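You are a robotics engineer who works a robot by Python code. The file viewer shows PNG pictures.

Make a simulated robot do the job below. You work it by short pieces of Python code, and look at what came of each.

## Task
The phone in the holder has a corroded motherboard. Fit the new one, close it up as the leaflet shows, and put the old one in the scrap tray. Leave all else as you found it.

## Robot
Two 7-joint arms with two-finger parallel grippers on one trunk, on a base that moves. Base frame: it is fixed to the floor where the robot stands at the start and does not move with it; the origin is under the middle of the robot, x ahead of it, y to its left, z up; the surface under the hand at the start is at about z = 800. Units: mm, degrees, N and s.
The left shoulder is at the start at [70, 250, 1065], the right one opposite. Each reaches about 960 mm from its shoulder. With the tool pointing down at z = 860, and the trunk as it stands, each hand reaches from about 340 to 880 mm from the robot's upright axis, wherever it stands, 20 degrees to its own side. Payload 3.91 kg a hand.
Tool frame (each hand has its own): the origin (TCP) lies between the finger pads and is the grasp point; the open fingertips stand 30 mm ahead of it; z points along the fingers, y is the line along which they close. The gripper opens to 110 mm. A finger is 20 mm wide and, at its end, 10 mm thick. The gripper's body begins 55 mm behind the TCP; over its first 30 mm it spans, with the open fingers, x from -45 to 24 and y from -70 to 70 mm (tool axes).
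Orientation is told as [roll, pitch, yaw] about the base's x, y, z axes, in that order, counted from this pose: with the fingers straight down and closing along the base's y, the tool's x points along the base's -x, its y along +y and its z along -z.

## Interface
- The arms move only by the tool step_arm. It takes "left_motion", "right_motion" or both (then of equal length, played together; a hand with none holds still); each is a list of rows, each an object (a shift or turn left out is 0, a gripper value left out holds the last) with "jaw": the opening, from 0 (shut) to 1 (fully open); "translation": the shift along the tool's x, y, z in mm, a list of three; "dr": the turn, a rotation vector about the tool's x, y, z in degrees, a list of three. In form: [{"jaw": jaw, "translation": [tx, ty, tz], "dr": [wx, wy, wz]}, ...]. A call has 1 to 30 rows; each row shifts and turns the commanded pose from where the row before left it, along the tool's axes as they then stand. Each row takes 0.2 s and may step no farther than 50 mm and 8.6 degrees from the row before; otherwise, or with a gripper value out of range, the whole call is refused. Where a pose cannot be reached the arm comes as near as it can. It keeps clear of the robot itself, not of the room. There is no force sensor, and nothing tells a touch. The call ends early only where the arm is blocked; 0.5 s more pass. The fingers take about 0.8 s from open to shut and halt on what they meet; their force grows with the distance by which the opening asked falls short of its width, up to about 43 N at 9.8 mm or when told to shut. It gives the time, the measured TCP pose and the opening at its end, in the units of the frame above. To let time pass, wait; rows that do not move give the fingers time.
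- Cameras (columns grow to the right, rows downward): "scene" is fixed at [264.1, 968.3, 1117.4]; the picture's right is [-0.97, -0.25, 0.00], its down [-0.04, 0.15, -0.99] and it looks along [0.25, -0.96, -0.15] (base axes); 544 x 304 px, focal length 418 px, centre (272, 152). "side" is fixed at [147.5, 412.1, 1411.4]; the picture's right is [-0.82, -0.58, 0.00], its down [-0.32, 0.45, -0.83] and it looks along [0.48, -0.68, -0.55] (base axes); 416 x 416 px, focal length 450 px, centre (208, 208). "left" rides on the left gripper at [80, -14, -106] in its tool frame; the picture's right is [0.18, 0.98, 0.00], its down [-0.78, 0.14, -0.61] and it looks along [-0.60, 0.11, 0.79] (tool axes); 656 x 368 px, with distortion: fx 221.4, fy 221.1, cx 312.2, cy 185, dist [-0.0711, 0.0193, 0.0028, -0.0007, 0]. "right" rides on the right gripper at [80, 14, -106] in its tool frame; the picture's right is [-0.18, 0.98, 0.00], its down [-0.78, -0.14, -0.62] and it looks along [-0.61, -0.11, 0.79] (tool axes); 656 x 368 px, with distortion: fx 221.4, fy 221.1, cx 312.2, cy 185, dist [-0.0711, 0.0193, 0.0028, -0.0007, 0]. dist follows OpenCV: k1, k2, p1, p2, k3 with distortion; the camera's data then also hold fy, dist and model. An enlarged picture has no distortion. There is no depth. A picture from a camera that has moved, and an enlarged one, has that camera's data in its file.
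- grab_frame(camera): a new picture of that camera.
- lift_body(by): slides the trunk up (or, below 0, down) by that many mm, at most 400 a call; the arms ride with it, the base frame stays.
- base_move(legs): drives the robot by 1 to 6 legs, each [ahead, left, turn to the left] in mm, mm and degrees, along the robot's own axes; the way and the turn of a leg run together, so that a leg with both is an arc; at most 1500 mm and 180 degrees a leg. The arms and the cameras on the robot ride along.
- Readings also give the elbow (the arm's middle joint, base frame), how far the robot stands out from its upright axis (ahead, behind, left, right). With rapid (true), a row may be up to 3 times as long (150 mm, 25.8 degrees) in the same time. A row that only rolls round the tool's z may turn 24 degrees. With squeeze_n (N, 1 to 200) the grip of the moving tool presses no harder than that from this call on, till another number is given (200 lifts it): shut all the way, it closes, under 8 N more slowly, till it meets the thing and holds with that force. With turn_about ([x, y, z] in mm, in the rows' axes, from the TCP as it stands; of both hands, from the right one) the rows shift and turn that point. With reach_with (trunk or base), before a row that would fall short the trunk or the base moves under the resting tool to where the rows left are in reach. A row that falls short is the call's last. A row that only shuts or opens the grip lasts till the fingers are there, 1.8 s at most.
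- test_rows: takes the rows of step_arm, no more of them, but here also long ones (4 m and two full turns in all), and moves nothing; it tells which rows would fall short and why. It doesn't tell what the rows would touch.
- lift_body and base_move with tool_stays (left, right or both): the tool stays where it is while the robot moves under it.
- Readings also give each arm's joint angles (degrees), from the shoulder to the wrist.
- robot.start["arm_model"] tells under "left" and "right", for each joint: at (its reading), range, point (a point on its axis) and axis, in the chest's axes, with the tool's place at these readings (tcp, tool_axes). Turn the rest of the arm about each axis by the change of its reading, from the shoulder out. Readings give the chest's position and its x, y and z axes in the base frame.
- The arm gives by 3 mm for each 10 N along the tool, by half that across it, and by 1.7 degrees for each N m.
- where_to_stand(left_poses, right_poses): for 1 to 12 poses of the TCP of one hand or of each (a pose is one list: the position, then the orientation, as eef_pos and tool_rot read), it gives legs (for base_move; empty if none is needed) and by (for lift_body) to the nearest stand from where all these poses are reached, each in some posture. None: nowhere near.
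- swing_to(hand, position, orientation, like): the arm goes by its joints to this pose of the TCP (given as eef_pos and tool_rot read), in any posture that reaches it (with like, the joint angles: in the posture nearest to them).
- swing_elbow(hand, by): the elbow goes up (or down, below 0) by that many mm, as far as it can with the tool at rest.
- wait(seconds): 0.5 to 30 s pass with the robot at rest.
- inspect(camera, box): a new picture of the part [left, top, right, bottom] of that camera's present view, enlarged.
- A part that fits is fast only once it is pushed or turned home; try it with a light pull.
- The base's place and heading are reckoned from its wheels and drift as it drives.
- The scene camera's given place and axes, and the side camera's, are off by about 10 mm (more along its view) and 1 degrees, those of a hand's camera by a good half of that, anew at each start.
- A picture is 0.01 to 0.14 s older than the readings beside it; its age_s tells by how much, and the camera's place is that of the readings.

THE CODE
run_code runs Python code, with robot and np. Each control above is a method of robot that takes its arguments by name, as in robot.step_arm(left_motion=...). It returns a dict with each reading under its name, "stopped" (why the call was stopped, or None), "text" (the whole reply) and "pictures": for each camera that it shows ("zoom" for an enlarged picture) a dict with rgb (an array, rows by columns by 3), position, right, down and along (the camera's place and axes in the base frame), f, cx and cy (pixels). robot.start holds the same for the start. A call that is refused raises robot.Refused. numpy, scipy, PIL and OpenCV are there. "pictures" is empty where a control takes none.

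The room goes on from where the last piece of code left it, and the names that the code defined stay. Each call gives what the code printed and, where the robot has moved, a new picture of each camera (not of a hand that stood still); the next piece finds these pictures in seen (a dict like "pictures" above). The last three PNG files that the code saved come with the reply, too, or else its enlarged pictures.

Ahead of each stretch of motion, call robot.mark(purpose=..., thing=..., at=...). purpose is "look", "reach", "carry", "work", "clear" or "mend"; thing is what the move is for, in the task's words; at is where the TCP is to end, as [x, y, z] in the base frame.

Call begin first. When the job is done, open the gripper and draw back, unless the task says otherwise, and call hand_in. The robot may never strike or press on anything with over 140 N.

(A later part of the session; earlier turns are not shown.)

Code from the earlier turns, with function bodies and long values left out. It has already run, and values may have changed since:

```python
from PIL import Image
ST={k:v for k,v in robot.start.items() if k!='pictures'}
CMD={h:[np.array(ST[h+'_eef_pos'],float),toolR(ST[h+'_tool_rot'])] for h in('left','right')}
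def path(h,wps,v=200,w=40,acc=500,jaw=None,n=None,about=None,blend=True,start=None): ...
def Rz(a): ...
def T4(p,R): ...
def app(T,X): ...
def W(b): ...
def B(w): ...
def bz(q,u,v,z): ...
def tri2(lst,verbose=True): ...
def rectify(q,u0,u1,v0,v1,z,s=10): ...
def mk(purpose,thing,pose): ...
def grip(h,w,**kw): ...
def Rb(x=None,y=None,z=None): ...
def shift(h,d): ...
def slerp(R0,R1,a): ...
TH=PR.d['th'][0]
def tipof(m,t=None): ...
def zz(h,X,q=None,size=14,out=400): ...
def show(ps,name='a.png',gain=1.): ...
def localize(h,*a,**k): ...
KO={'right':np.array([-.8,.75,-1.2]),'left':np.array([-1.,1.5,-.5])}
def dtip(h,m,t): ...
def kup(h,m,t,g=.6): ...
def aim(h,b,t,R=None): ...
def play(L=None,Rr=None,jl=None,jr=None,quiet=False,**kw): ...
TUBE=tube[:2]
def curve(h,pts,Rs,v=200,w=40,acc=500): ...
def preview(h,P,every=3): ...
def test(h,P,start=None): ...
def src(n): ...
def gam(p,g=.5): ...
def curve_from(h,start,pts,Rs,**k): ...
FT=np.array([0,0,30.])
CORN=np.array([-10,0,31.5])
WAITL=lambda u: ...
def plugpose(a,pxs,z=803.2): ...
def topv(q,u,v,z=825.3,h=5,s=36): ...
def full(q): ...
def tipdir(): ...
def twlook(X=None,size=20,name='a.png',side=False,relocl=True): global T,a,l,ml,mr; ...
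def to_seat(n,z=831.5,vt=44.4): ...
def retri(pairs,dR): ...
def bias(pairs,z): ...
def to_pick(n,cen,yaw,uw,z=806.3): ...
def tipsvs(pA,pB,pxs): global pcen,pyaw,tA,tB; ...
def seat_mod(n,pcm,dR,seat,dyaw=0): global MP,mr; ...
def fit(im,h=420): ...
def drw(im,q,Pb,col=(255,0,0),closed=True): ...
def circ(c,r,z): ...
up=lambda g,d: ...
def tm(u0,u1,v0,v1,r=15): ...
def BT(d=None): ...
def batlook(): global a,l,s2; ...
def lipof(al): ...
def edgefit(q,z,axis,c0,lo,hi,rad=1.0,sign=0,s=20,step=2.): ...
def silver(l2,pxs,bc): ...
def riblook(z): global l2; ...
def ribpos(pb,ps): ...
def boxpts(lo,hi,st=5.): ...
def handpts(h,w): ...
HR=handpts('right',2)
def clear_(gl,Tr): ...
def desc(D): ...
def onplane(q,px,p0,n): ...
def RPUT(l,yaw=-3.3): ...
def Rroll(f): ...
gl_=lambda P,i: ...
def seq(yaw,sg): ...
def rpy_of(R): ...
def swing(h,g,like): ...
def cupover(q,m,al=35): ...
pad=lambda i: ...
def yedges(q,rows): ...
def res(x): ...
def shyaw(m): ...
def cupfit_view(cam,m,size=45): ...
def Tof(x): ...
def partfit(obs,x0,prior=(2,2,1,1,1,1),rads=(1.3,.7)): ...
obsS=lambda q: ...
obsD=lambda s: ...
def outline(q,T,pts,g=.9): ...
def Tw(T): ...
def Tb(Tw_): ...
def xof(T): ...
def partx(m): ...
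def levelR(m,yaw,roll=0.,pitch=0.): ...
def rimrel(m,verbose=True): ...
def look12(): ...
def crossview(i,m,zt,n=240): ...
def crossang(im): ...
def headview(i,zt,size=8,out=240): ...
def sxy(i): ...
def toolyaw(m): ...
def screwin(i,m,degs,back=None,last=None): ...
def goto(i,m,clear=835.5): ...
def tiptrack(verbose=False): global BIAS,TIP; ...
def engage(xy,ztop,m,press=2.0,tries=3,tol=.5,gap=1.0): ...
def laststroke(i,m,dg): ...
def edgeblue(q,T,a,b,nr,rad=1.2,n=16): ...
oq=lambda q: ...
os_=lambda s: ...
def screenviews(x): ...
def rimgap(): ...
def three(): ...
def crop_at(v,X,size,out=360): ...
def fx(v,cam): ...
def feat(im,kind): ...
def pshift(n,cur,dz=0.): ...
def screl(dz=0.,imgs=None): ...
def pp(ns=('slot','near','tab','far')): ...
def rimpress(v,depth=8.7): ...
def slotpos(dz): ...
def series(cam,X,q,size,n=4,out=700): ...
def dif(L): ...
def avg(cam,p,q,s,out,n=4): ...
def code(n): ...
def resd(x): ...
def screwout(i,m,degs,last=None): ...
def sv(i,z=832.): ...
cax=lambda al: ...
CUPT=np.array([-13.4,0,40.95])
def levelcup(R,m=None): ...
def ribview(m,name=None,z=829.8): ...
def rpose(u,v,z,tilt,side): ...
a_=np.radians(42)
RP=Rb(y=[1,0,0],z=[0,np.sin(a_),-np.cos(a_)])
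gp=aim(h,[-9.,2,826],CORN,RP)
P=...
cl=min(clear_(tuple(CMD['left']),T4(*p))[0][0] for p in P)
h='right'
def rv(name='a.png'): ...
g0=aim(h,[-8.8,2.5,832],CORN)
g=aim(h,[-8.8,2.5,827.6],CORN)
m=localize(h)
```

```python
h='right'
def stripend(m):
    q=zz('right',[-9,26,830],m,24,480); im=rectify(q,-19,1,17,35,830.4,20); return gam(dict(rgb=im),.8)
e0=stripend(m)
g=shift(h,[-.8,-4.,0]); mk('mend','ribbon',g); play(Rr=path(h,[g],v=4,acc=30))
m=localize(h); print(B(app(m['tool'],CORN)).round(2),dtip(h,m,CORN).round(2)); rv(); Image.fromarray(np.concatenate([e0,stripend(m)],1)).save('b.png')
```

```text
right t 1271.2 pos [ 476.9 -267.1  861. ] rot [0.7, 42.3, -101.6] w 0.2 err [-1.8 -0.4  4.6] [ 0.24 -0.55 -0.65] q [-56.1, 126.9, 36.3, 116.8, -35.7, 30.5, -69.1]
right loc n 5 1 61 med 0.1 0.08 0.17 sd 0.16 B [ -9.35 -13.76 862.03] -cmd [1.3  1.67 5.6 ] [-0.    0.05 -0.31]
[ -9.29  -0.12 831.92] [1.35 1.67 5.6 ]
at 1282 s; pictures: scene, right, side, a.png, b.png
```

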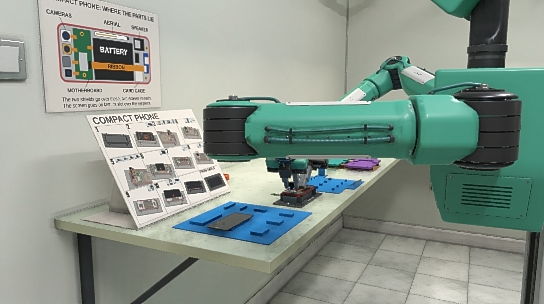

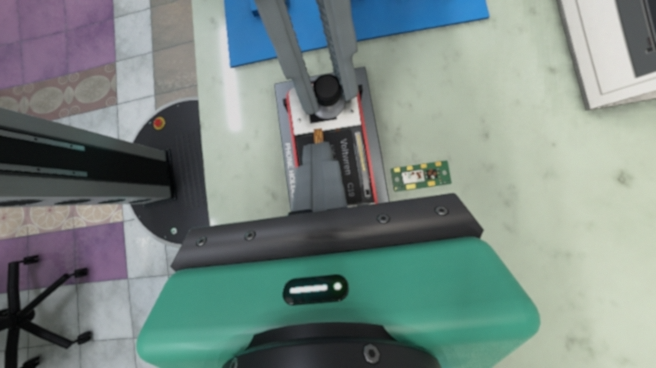

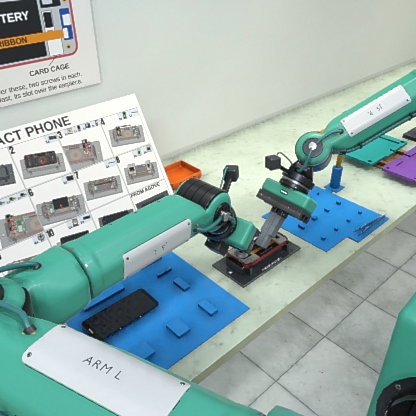

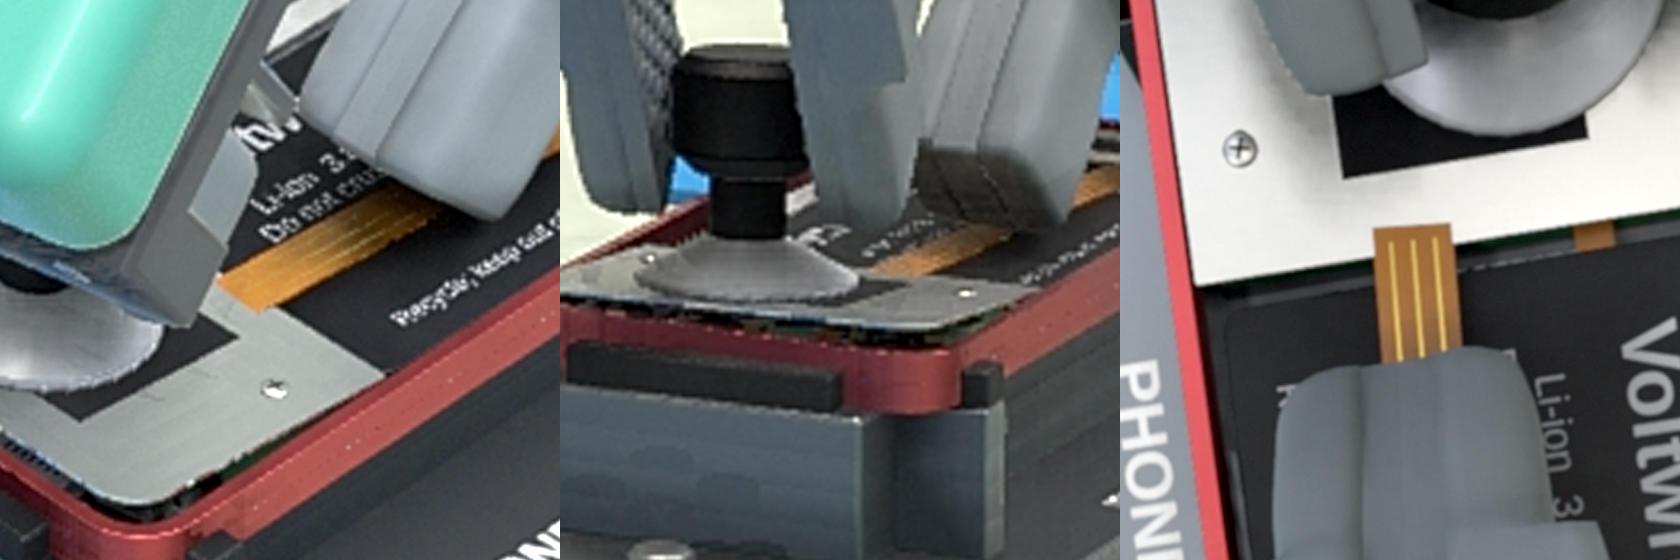

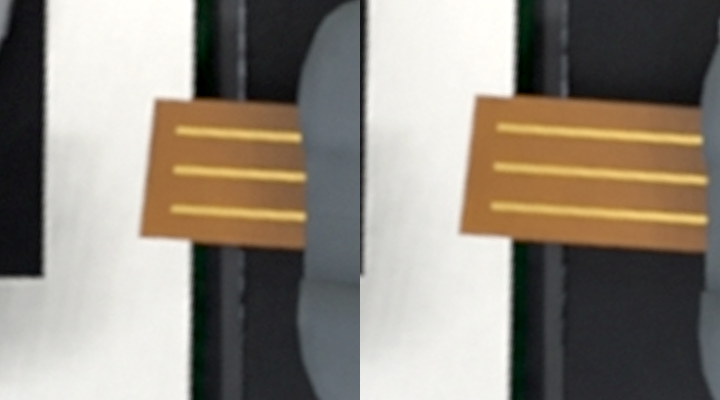

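```python
h='right'
g=shift(h,[0,0,-3.6]); mk('mend','ribbon',g); play(Rr=path(h,[g],v=5,acc=30))
m=localize(h); print(B(app(m['tool'],CORN)).round(2),dtip(h,m,CORN).round(2)); rv()
```

```text
right t 1283.2 pos [ 476.4 -269.1  860.9] rot [0.5, 42.0, -101.7] w 0.2 err [-2.3 -2.5  8.1] [-0.03 -0.35 -0.62] q [-56.1, 126.7, 36.2, 116.7, -35.8, 30.8, -69.3]
right loc n 5 1 61 med 0.19 0.23 0.09 sd 0.17 B [ -9.66 -15.42 860.87] -cmd [ 0.99 -0.01  8.05] [ 0.19 -0.17 -0.12]
[ -9.53  -1.68 830.81] [1.11 0.09 8.1 ]
at 1293 s; pictures: scene, side, a.png
```

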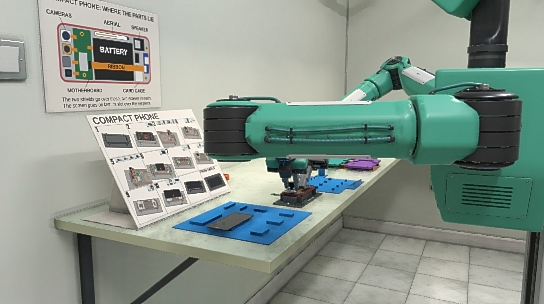

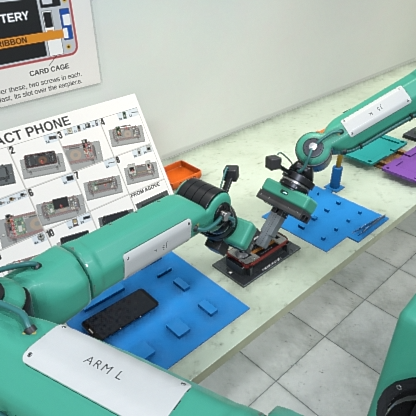

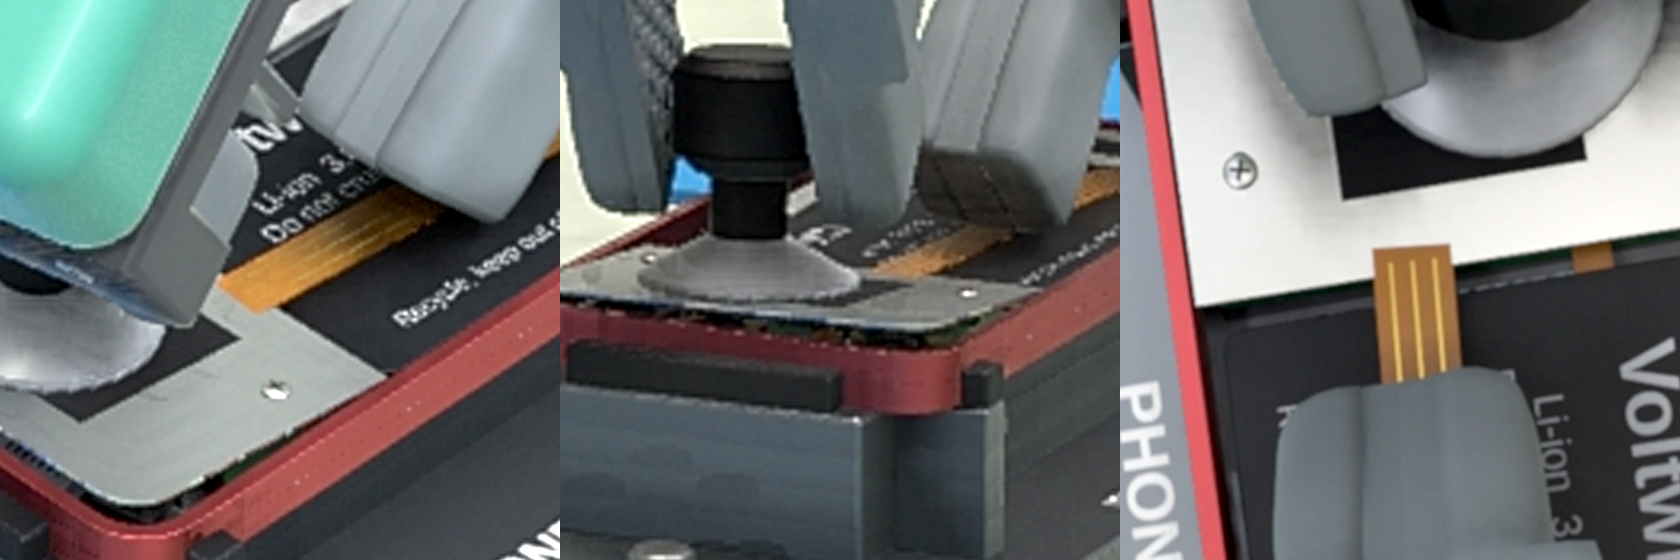

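```python
h='left'
g=shift(h,[0,0,3.2]); mk('mend','big shield',g); play(path(h,[g],v=5,acc=30))
mL=localize(h); print(B(app(mL['tool'],CUPT)).round(2),dtip(h,mL,CUPT).round(2)); pp(('near','tab')); rv()
```

```text
left t 1294.6 pos [ 502.6 -197.5  872.8] rot [0.1, 38.1, 89.8] w 18.3 err [ 0.1 -0.2 -1.4] [0.32 0.2  0.13] q [89.3, 18.3, -95.5, 103.3, -94.4, 46.4, 3.9]
left loc n 9 4 42 med 0.07 0.3 0.08 sd 0.1 B [  1.7   60.04 871.98] -cmd [ 2.77  2.72 -2.24] [0.37 0.38 0.4 ]
[  4.49  45.69 831.44] [ 2.6   3.   -2.35]
{'near': ([0.17, 0.14], 0.996), 'tab': ([-0.29, 0.03], 0.998)}
at 1305 s; pictures: scene, side, a.png
```

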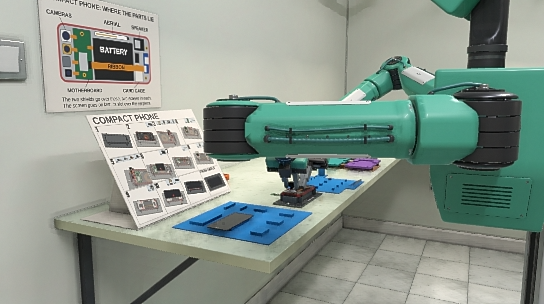

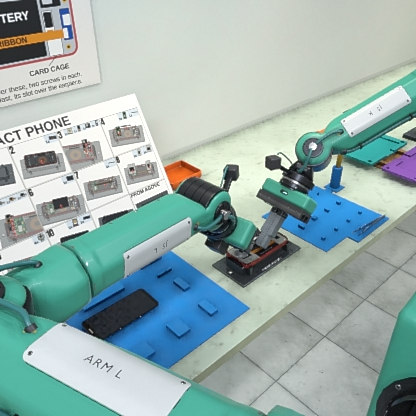

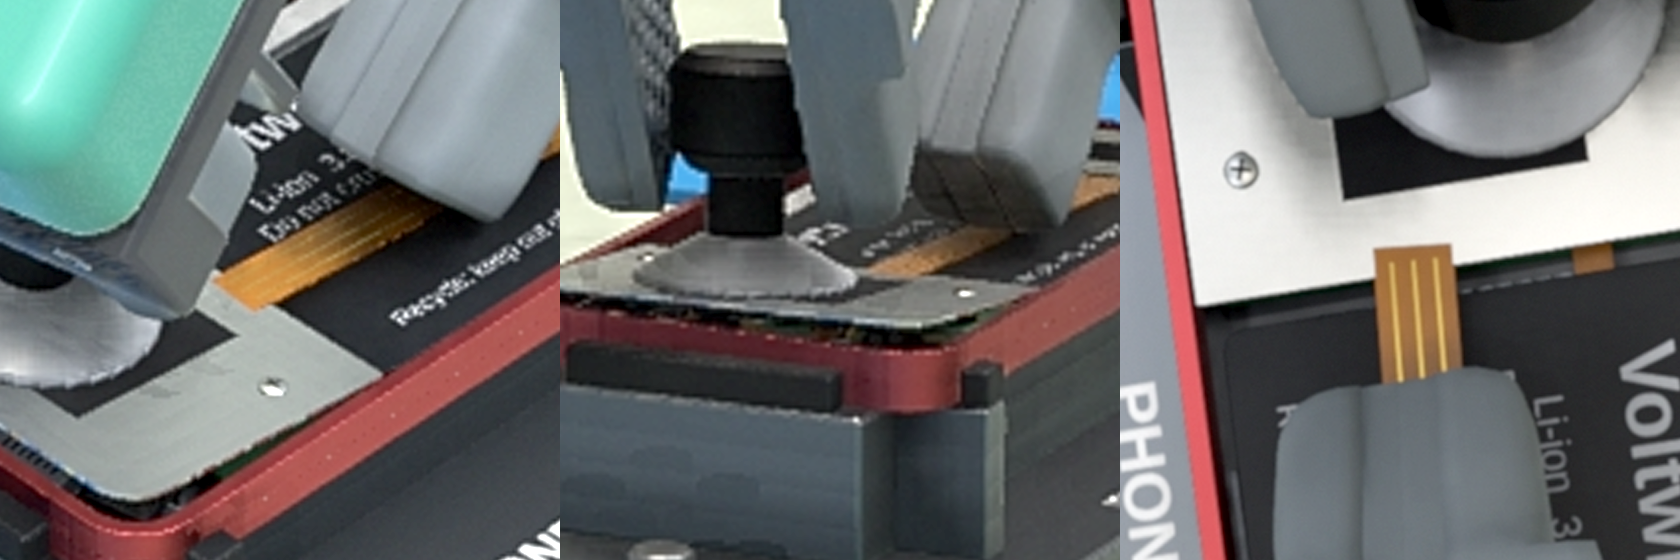

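```python
gl=shift('left',[-.3,0,-3.2]); h='right'
KO[h]=np.array([1.05,.2,1.3])
g1=shift(h,[0,0,11]); g=aim(h,[-10.2,9,833.2],CORN); gp=aim(h,[-10.2,9,828],CORN)
HR=handpts('right',15); HR.pop('tw',None); print(clear_(gl,T4(*gp)))
PL=path('left',[gl],v=8,acc=40); PR_=[tuple(CMD[h])]*2+path(h,[g1,g],v=22,acc=120)
mk('mend','ribbon',g); play(PL,PR_,jr=[0]*5+[15.5],squeeze_n=20)
m=localize(h); mL=localize('left'); print(B(app(m['tool'],CORN)).round(2),dtip(h,m,CORN).round(2),B(app(mL['tool'],CUPT)).round(2),dtip('left',mL,CUPT).round(2))
Image.fromarray(np.concatenate([gam(zz('side',[-9,12,831],None,60,560),.8),gam(zz('scene',[-9,15,832],None,60,560),.8),gam(zz('right',[-10,15,830],m,50,560),.8)],1)).save('a.png')
```

```text
[(11, 'cup', 'fing'), (12, 'fing', 'fing'), (24, 'cam', 'cam')]
left t 1307.5 pos [ 502.1 -197.1  872.6] rot [-0.4, 38.7, 89.7] w 18.8 err [-0.2  0.1  1.6] [-0.28 -0.18  0.35] q [89.2, 18.6, -95.6, 103.9, -95.5, 45.9, 4.7]
right t 1307.5 pos [ 477.5 -257.7  862.5] rot [0.1, 41.9, -101.8] w 15.9 err [-2.7 -1.5  0.5] [-0.07 -0.03 -0.45] q [-55.8, 128.3, 36.3, 117.3, -35.6, 29.8, -67.8]
right loc n 6 1 57 med 0.07 0.39 0.08 sd 0.15 B [-10.45  -4.17 863.25] -cmd [0.8  0.69 1.22] [-0.05  0.1  -0.09]
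left loc n 9 2 39 med 0.05 0.59 0.13 sd 0.13 B [  0.44  60.96 870.56] -cmd [ 1.8   3.68 -0.45] [-0.13 -0.02  0.48]
[-10.47   9.44 833.14] [0.77 0.66 1.21] [  3.52  46.26 830.18] [ 1.93  3.61 -0.42]
at 1325 s; pictures: scene, right, side, a.png
```

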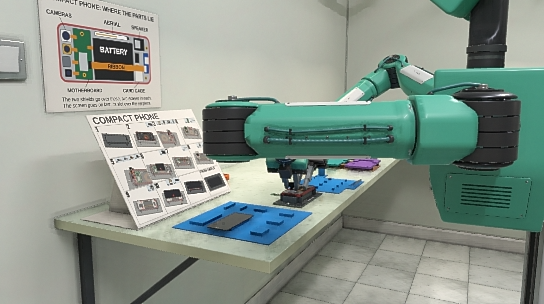

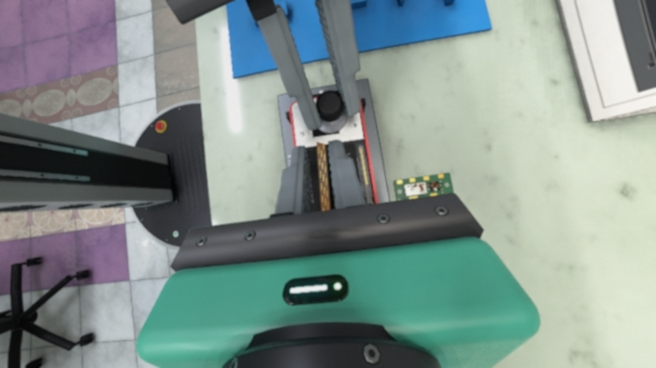

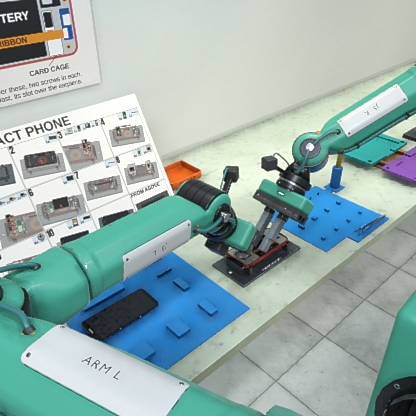

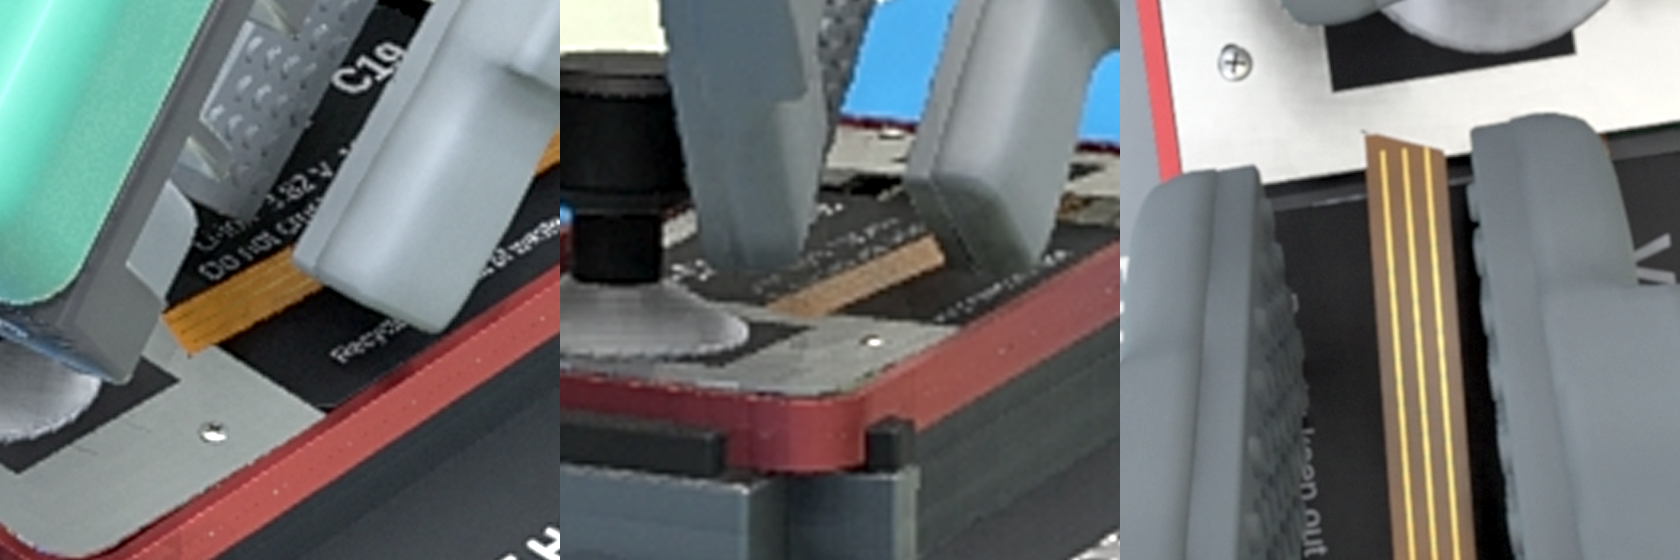

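```python
h='right'; kup(h,m,CORN,.8)
def rv2(name='a.png'):
    Image.fromarray(np.concatenate([gam(zz('side',[-9,18,831],None,60,560),.8),gam(zz('scene',[-5,35,832],None,70,560),.8),gam(zz('right',[-10,15,830],m,50,560),.8)],1)).save(name)
g=aim(h,[-10.0,9.3,828.2],CORN); mk('mend','ribbon',g); play(Rr=path(h,[g],v=8,acc=40))
m=localize(h); print(B(app(m['tool'],CORN)).round(2),dtip(h,m,CORN).round(2)); rv2('b.png')
if B(app(m['tool'],CORN))[2]<829.6:
    grip('right',0,squeeze_n=7); m=localize(h); print(ST['right_width'],B(app(m['tool'],CORN)).round(2),dtip(h,m,CORN).round(2)); rv2()
```

```text
right t 1326.9 pos [ 477.5 -257.9  859.8] rot [-0.1, 41.9, -101.9] w 16.2 err [-3.1 -1.6  2.8] [-0.04  0.11 -0.41] q [-56.5, 128.4, 36.5, 116.9, -35.5, 29.7, -68.2]
right loc n 6 1 58 med 0.11 0.24 0.09 sd 0.17 B [-10.57  -4.3  860.07] -cmd [0.28 0.62 3.06] [-0.04  0.27 -0.04]
[-10.69   9.32 829.96] [0.15 0.6  3.05]
at 1327 s; pictures: scene, right, side, b.png
```

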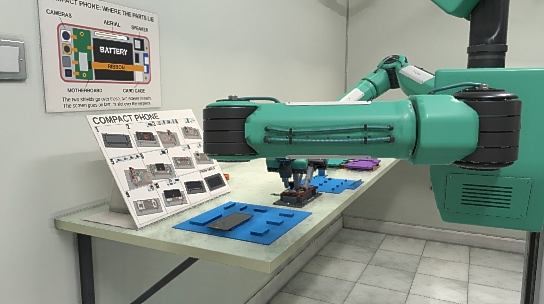

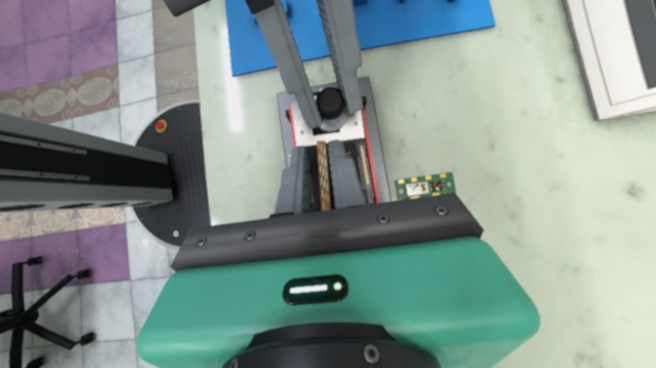

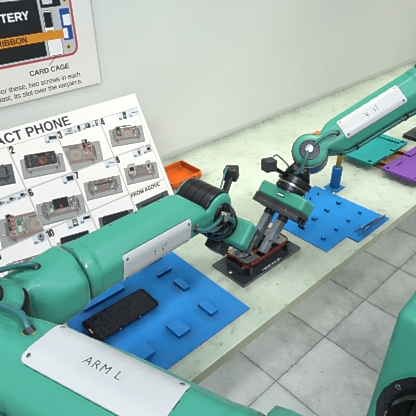

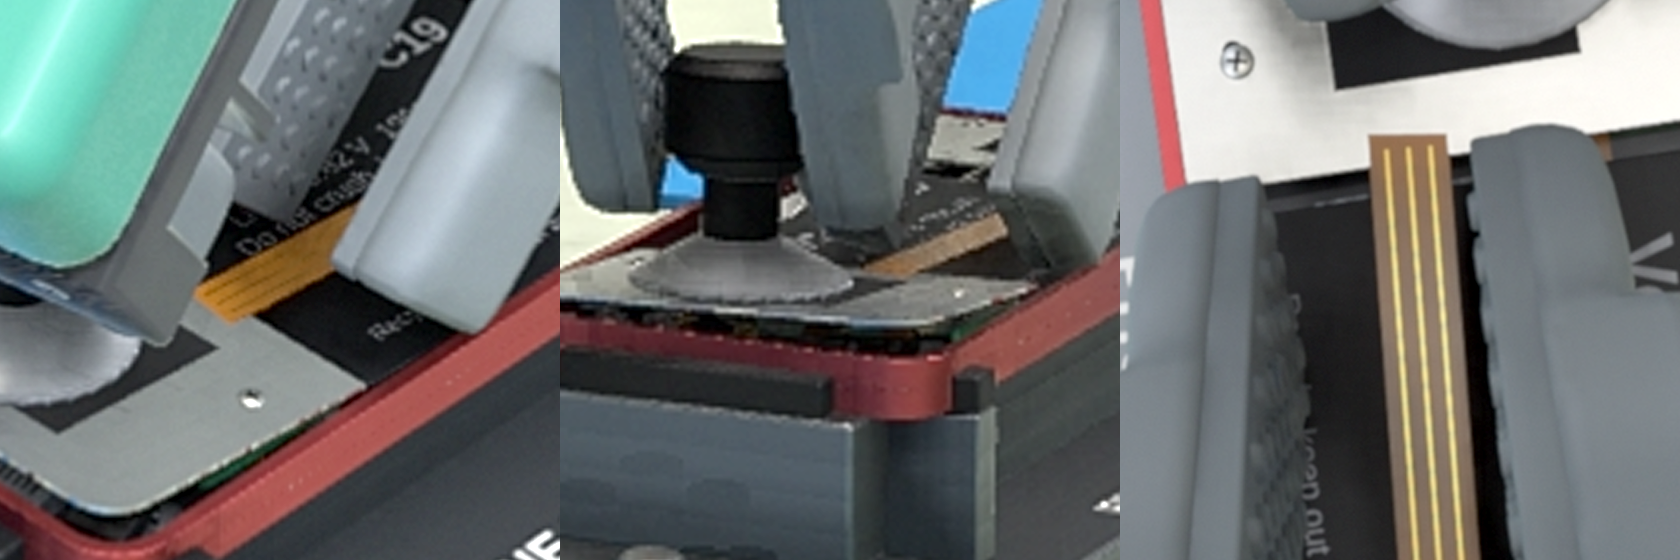

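```python
h='right'; mk('mend','ribbon',CMD[h])
grip('right',0,squeeze_n=10); m=localize(h); print(ST['right_width'],B(app(m['tool'],CORN)).round(2),dtip(h,m,CORN).round(2)); rv2()
```

```text
right t 1328.3 pos [ 479.6 -259.   859.9] rot [0.3, 41.7, -101.6] w 6.8 err [-1.  -2.7  2.9] [-0.29 -0.14 -0.38] q [-56.4, 128.4, 36.4, 116.8, -35.7, 29.6, -68.2]
right loc n 6 1 59 med 0.09 0.27 0.1 sd 0.19 B [ -8.72  -4.88 859.91] -cmd [2.14 0.04 2.9 ] [-0.12 -0.11 -0.07]
6.8 [ -8.63   8.7  829.78] [ 2.21 -0.02  2.88]
at 1328 s; pictures: scene, right, side, a.png
```

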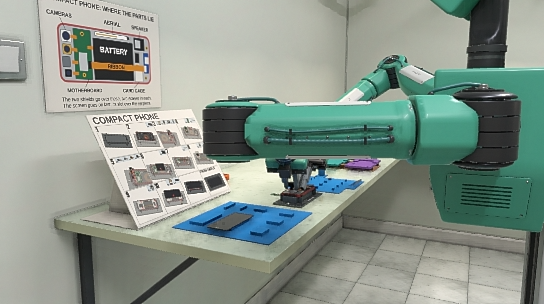

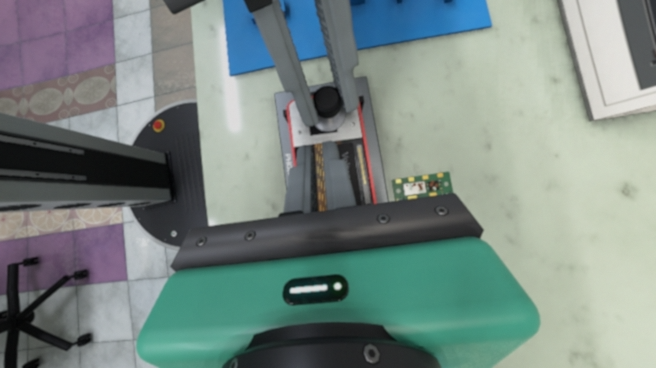

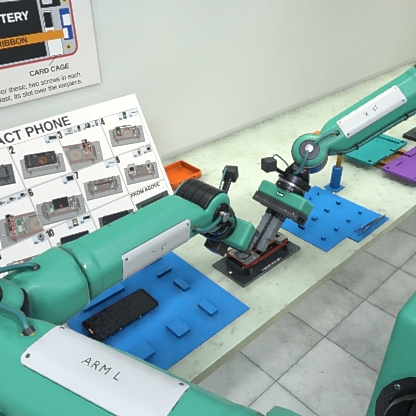

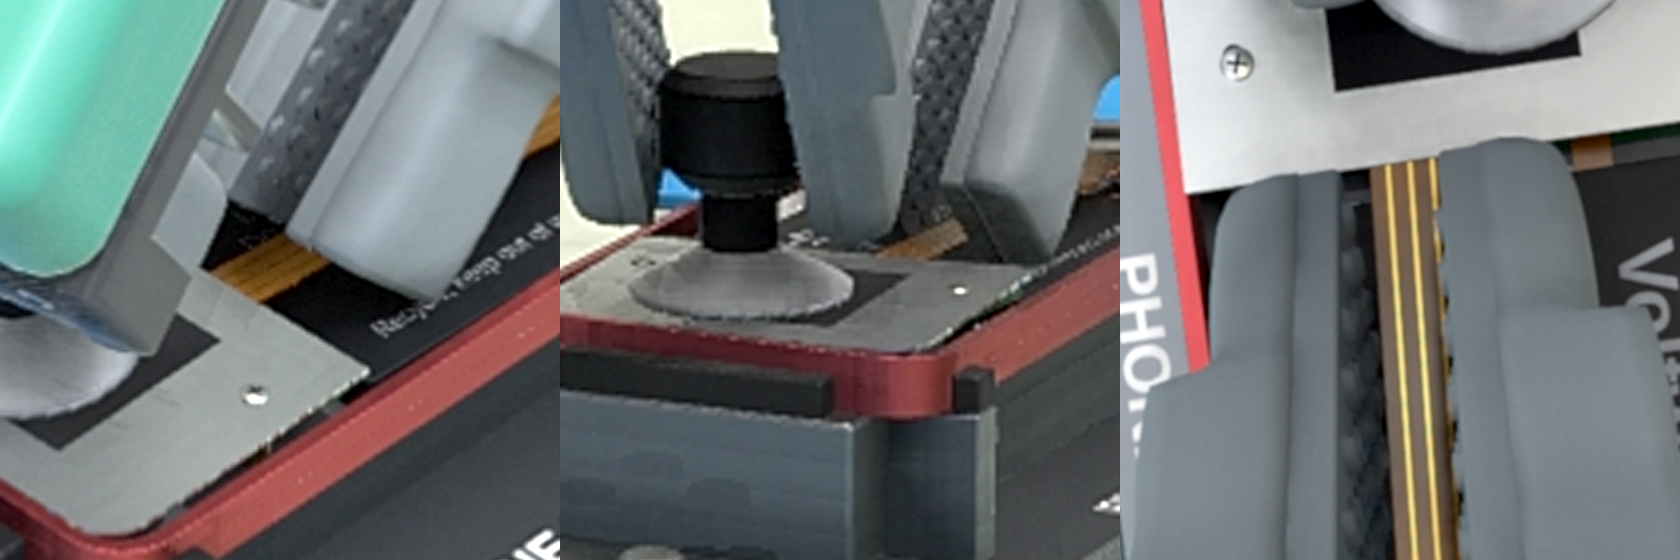

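```python
mL=localize('left')
a=avg('right',[0,22,828],m,62,1240,3); b=avg('scene',[-27,33,830],None,36,620,4); c=avg('side',[-24,30,830],None,30,620,4)
Image.fromarray(np.concatenate([gam(a,.55)[400:850],np.concatenate([gam(b,.55),gam(c,.55)],1)])).save('a.png')
d=avg('side',[-8,-45,830],None,60,620,2); e=avg('scene',[-8,-45,830],None,60,620,2)
Image.fromarray(np.concatenate([gam(d,.7),gam(e,.7)],1)).save('b.png')
print(ST['left_width'],B(app(mL['tool'],CUPT)).round(2))
```

```text
left loc n 9 2 40 med 0.03 0.6 0.08 sd 0.09 B [  0.71  62.14 871.04] -cmd [2.07 4.86 0.03] [-0.12  0.25  0.32]
18.9 [  3.56  47.44 830.65]
at 1328 s; pictures: a.png, b.png
```

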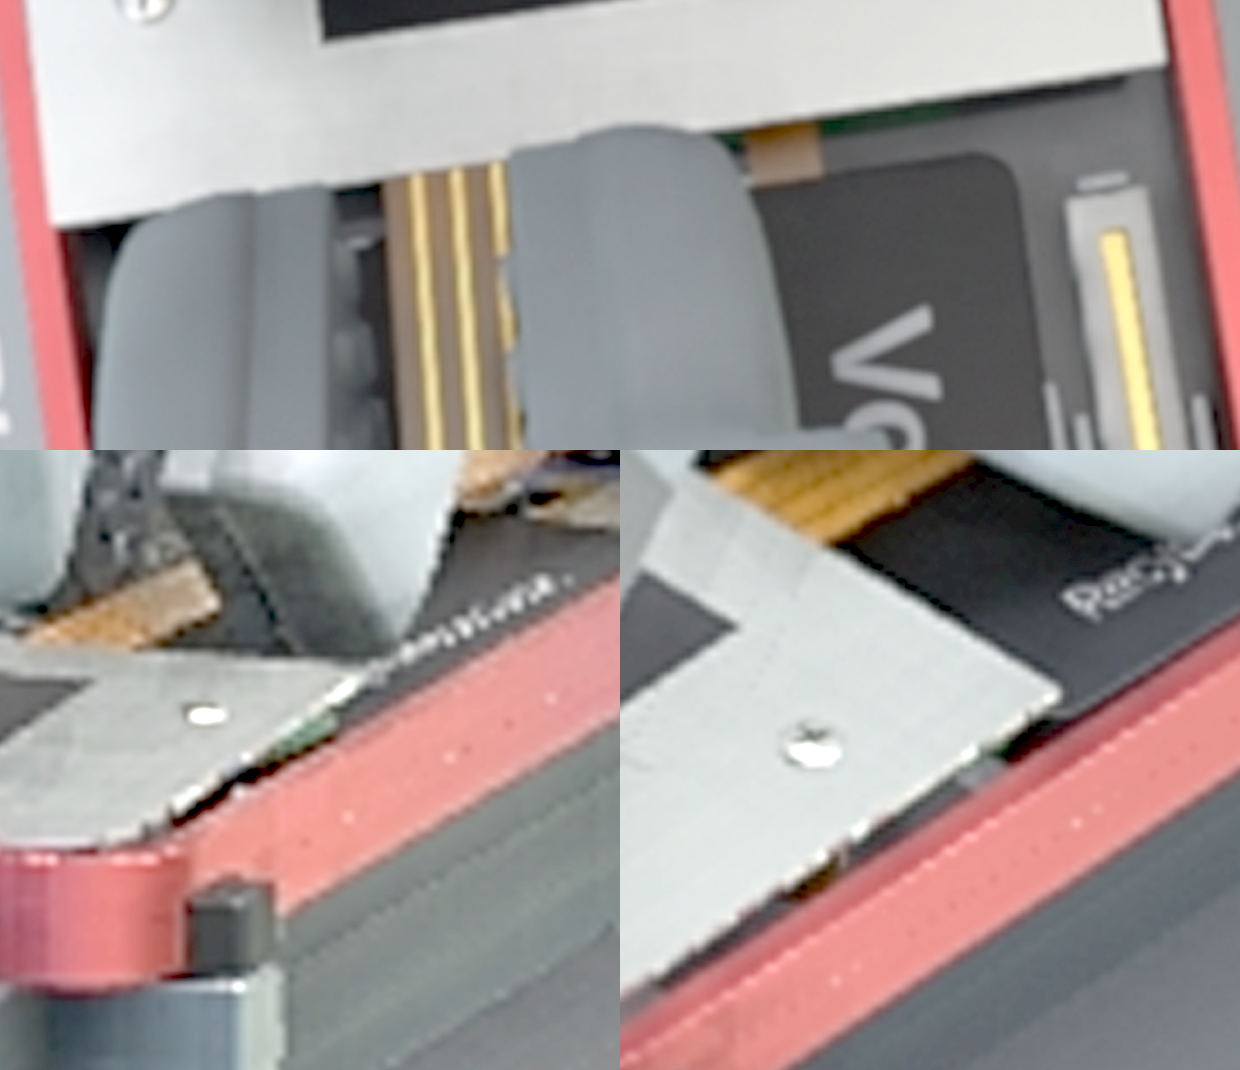

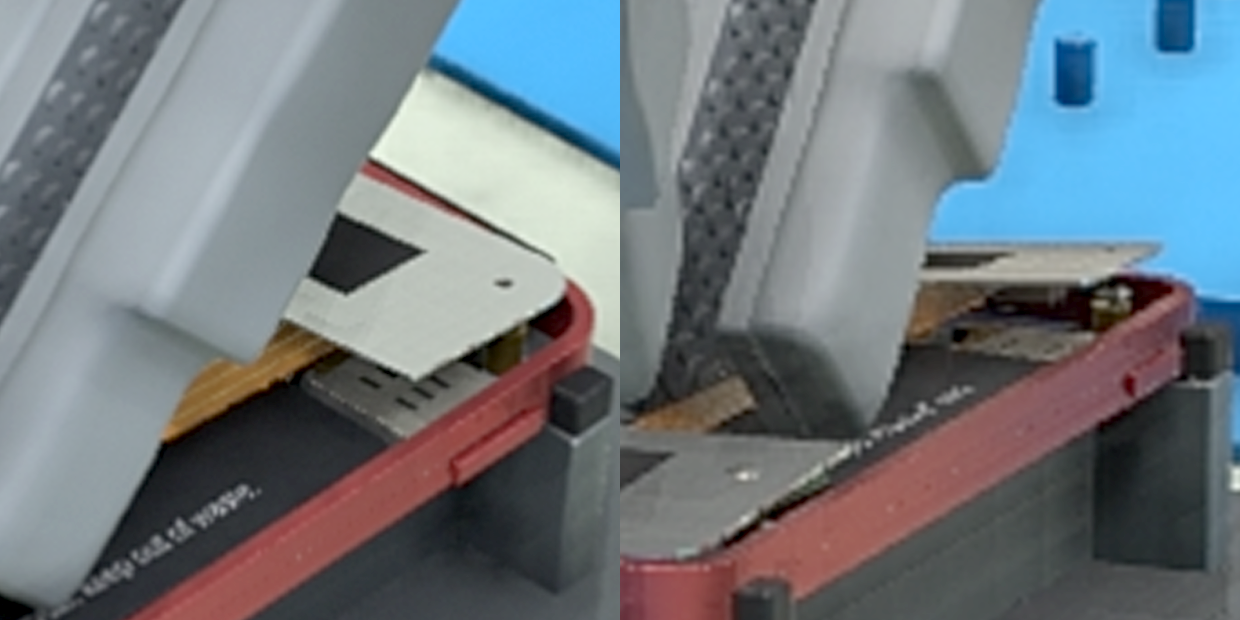

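```python
print('hole',B(tri2([(d,504,284),(e,1110-620,249)],False)).round(2),sxy(2))
print('inner near corner',B(tri2([(d,412,380),(e,1072-620,284)],False)).round(2))
print('label corner',B(tri2([(d,422,252),(e,1010-620,252)],False)).round(2),B(tri2([(d,347,296),(e,978-620,267)],False)).round(2))
print('screw',bz(e,1112-620,290,830.8).round(2))
f_=avg('scene',[-15,-52,830],None,32,900,4); g_=avg('side',[-15,-48,830],None,40,900,3)
Image.fromarray(np.concatenate([gam(f_,.55)[150:750],gam(g_,.6)[150:750]],1)).save('a.png')
l_=zz('left',[0,-40,830],mL,80,800); Image.fromarray(gam(l_,.7)).save('b.png')
```

```text
hole [-22.26 -56.16 835.23] [-21.50623078 -57.18634838]
inner near corner [-25.79 -37.5  835.71]
label corner [-12.18 -56.03 833.83] [-13.24 -43.77 835.1 ]
screw [-21.86 -57.94 830.77]
at 1328 s; pictures: a.png, b.png
```

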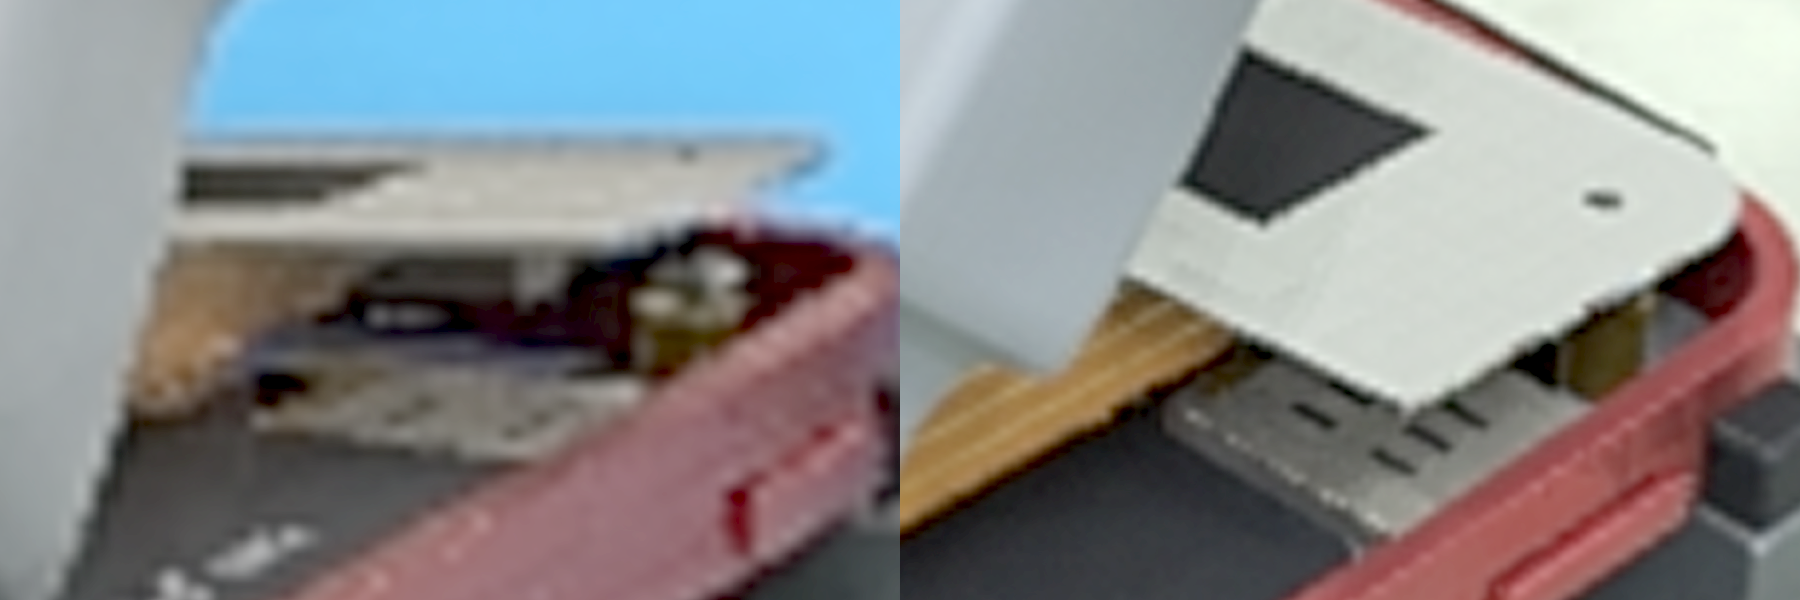

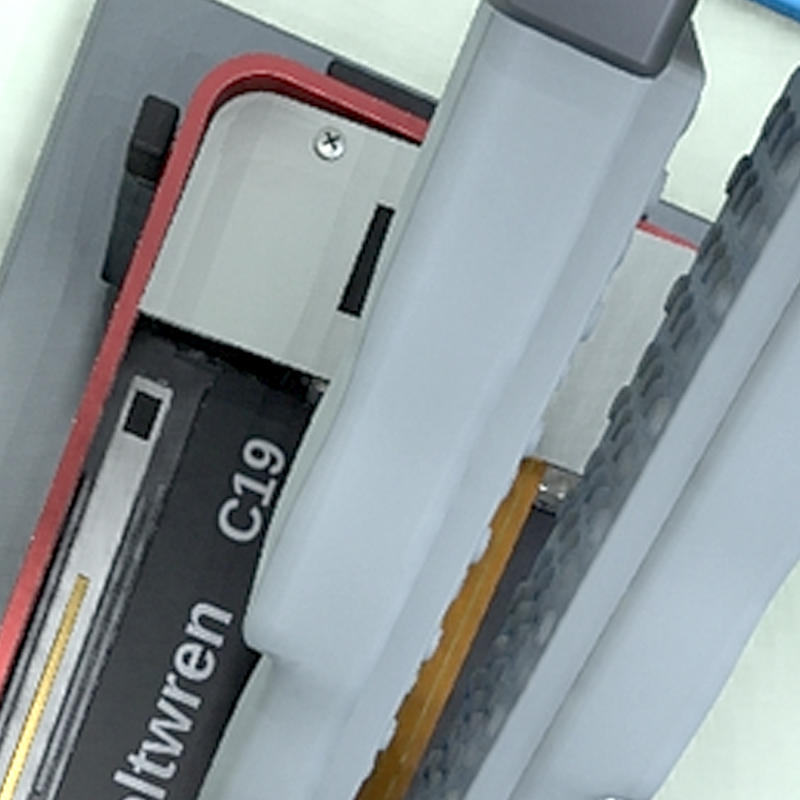

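```python
h='right'
def stripline(m,z=830.3):
    q=zz('right',[-9,12,830],m,50,700); return gam(dict(rgb=rectify(q,-29,12,-12,42,z,12)),.7)
e0=stripline(m)
grip('right',0,squeeze_n=22,quiet=True); print(ST['right_width'])
g=shift(h,[-2.2,-2.6,1.0]); mk('mend','ribbon',g); play(Rr=path(h,[g],v=3,acc=30))
m=localize(h); print(ST['right_width'],B(app(m['tool'],CORN)).round(2),dtip(h,m,CORN).round(2))
Image.fromarray(np.concatenate([gam(zz('side',[-9,0,831],None,150,760),.8),gam(zz('scene',[-5,10,832],None,90,760),.8)],1)).save('a.png'); Image.fromarray(np.concatenate([e0,stripline(m)],1)).save('b.png')
```

```text
6.1
right t 1330.4 pos [ 479.5 -259.1  859.9] rot [0.7, 41.9, -101.6] w 6.1 err [ 1.6 -0.6  1.9] [-0.16 -0.47 -0.65] q [-56.2, 128.1, 36.2, 117.2, -35.9, 29.2, -68.2]
right loc n 7 1 59 med 0.1 0.31 0.11 sd 0.18 B [ -8.81  -5.04 859.96] -cmd [4.25 2.51 1.97] [ 0.06 -0.34 -0.26]
6.1 [ -8.55   8.63 829.87] [4.49 2.54 1.98]
at 1330 s; pictures: scene, side, a.png, b.png
```

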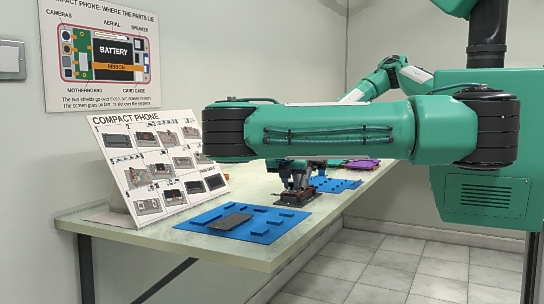

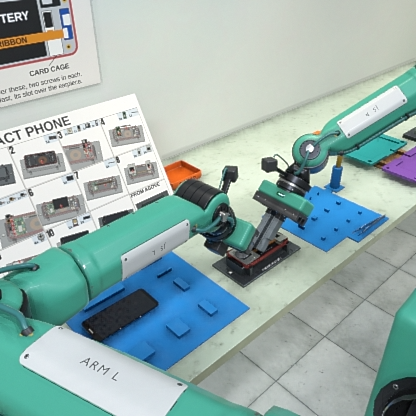

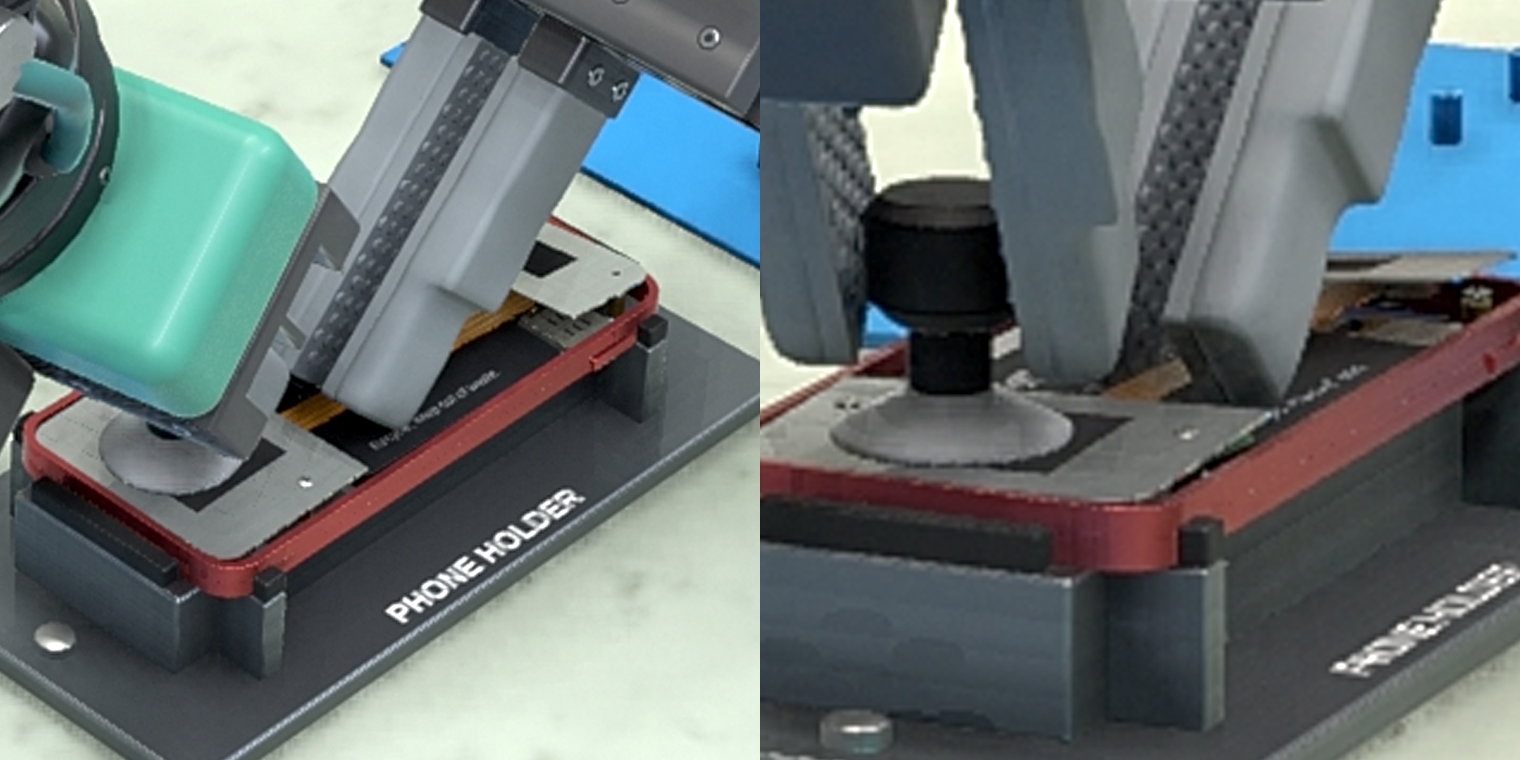

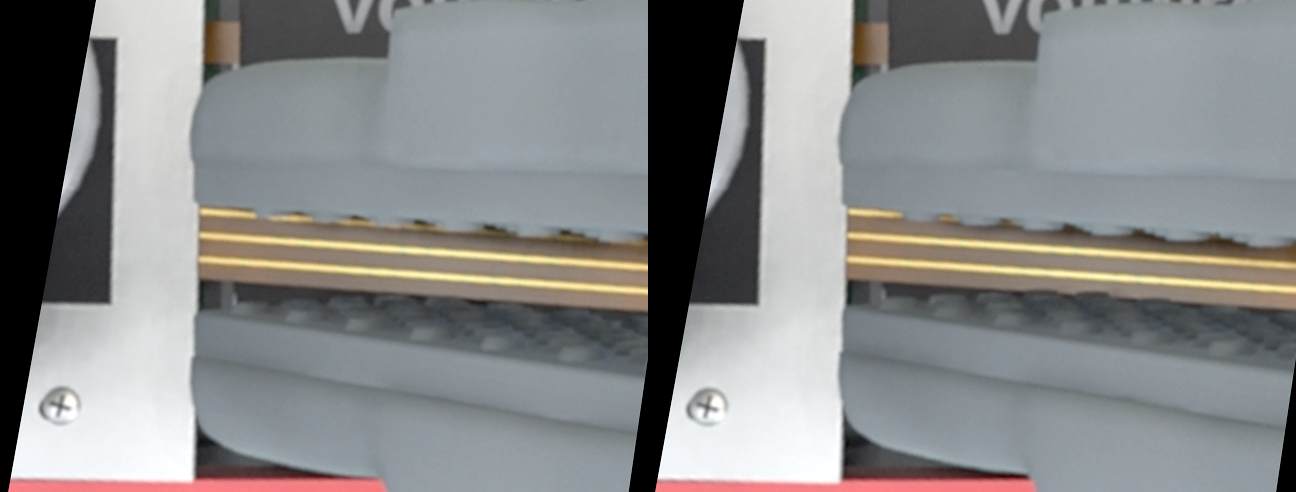

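```python
h='right'
grip('right',0,squeeze_n=200,quiet=True); print(ST['right_width'])
g=shift(h,[0,-3.5,.3]); mk('mend','ribbon',g); play(Rr=path(h,[g],v=3,acc=30))
m=localize(h); print(ST['right_width'],B(app(m['tool'],CORN)).round(2),dtip(h,m,CORN).round(2))
def rv3():
    Image.fromarray(np.concatenate([gam(zz('side',[-9,0,831],None,150,760),.8),gam(zz('scene',[-5,10,832],None,90,760),.8)],1)).save('a.png'); Image.fromarray(np.concatenate([e0,stripline(m)],1)).save('b.png')
rv3()
```

```text
5.8
right t 1332.4 pos [ 479.3 -259.4  859.8] rot [0.8, 42.3, -101.6] w 5.8 err [2.1 2.5 1.5] [ 0.22 -0.62 -0.72] q [-56.3, 127.7, 36.3, 117.3, -35.8, 29.0, -68.5]
right loc n 7 1 60 med 0.1 0.27 0.09 sd 0.17 B [ -8.92  -5.23 860.05] -cmd [4.14 5.84 1.73] [ 0.27 -0.45 -0.42]
5.8 [ -8.56   8.55 830.02] [4.48 5.99 1.8 ]
at 1332 s; pictures: scene, side, a.png, b.png
```

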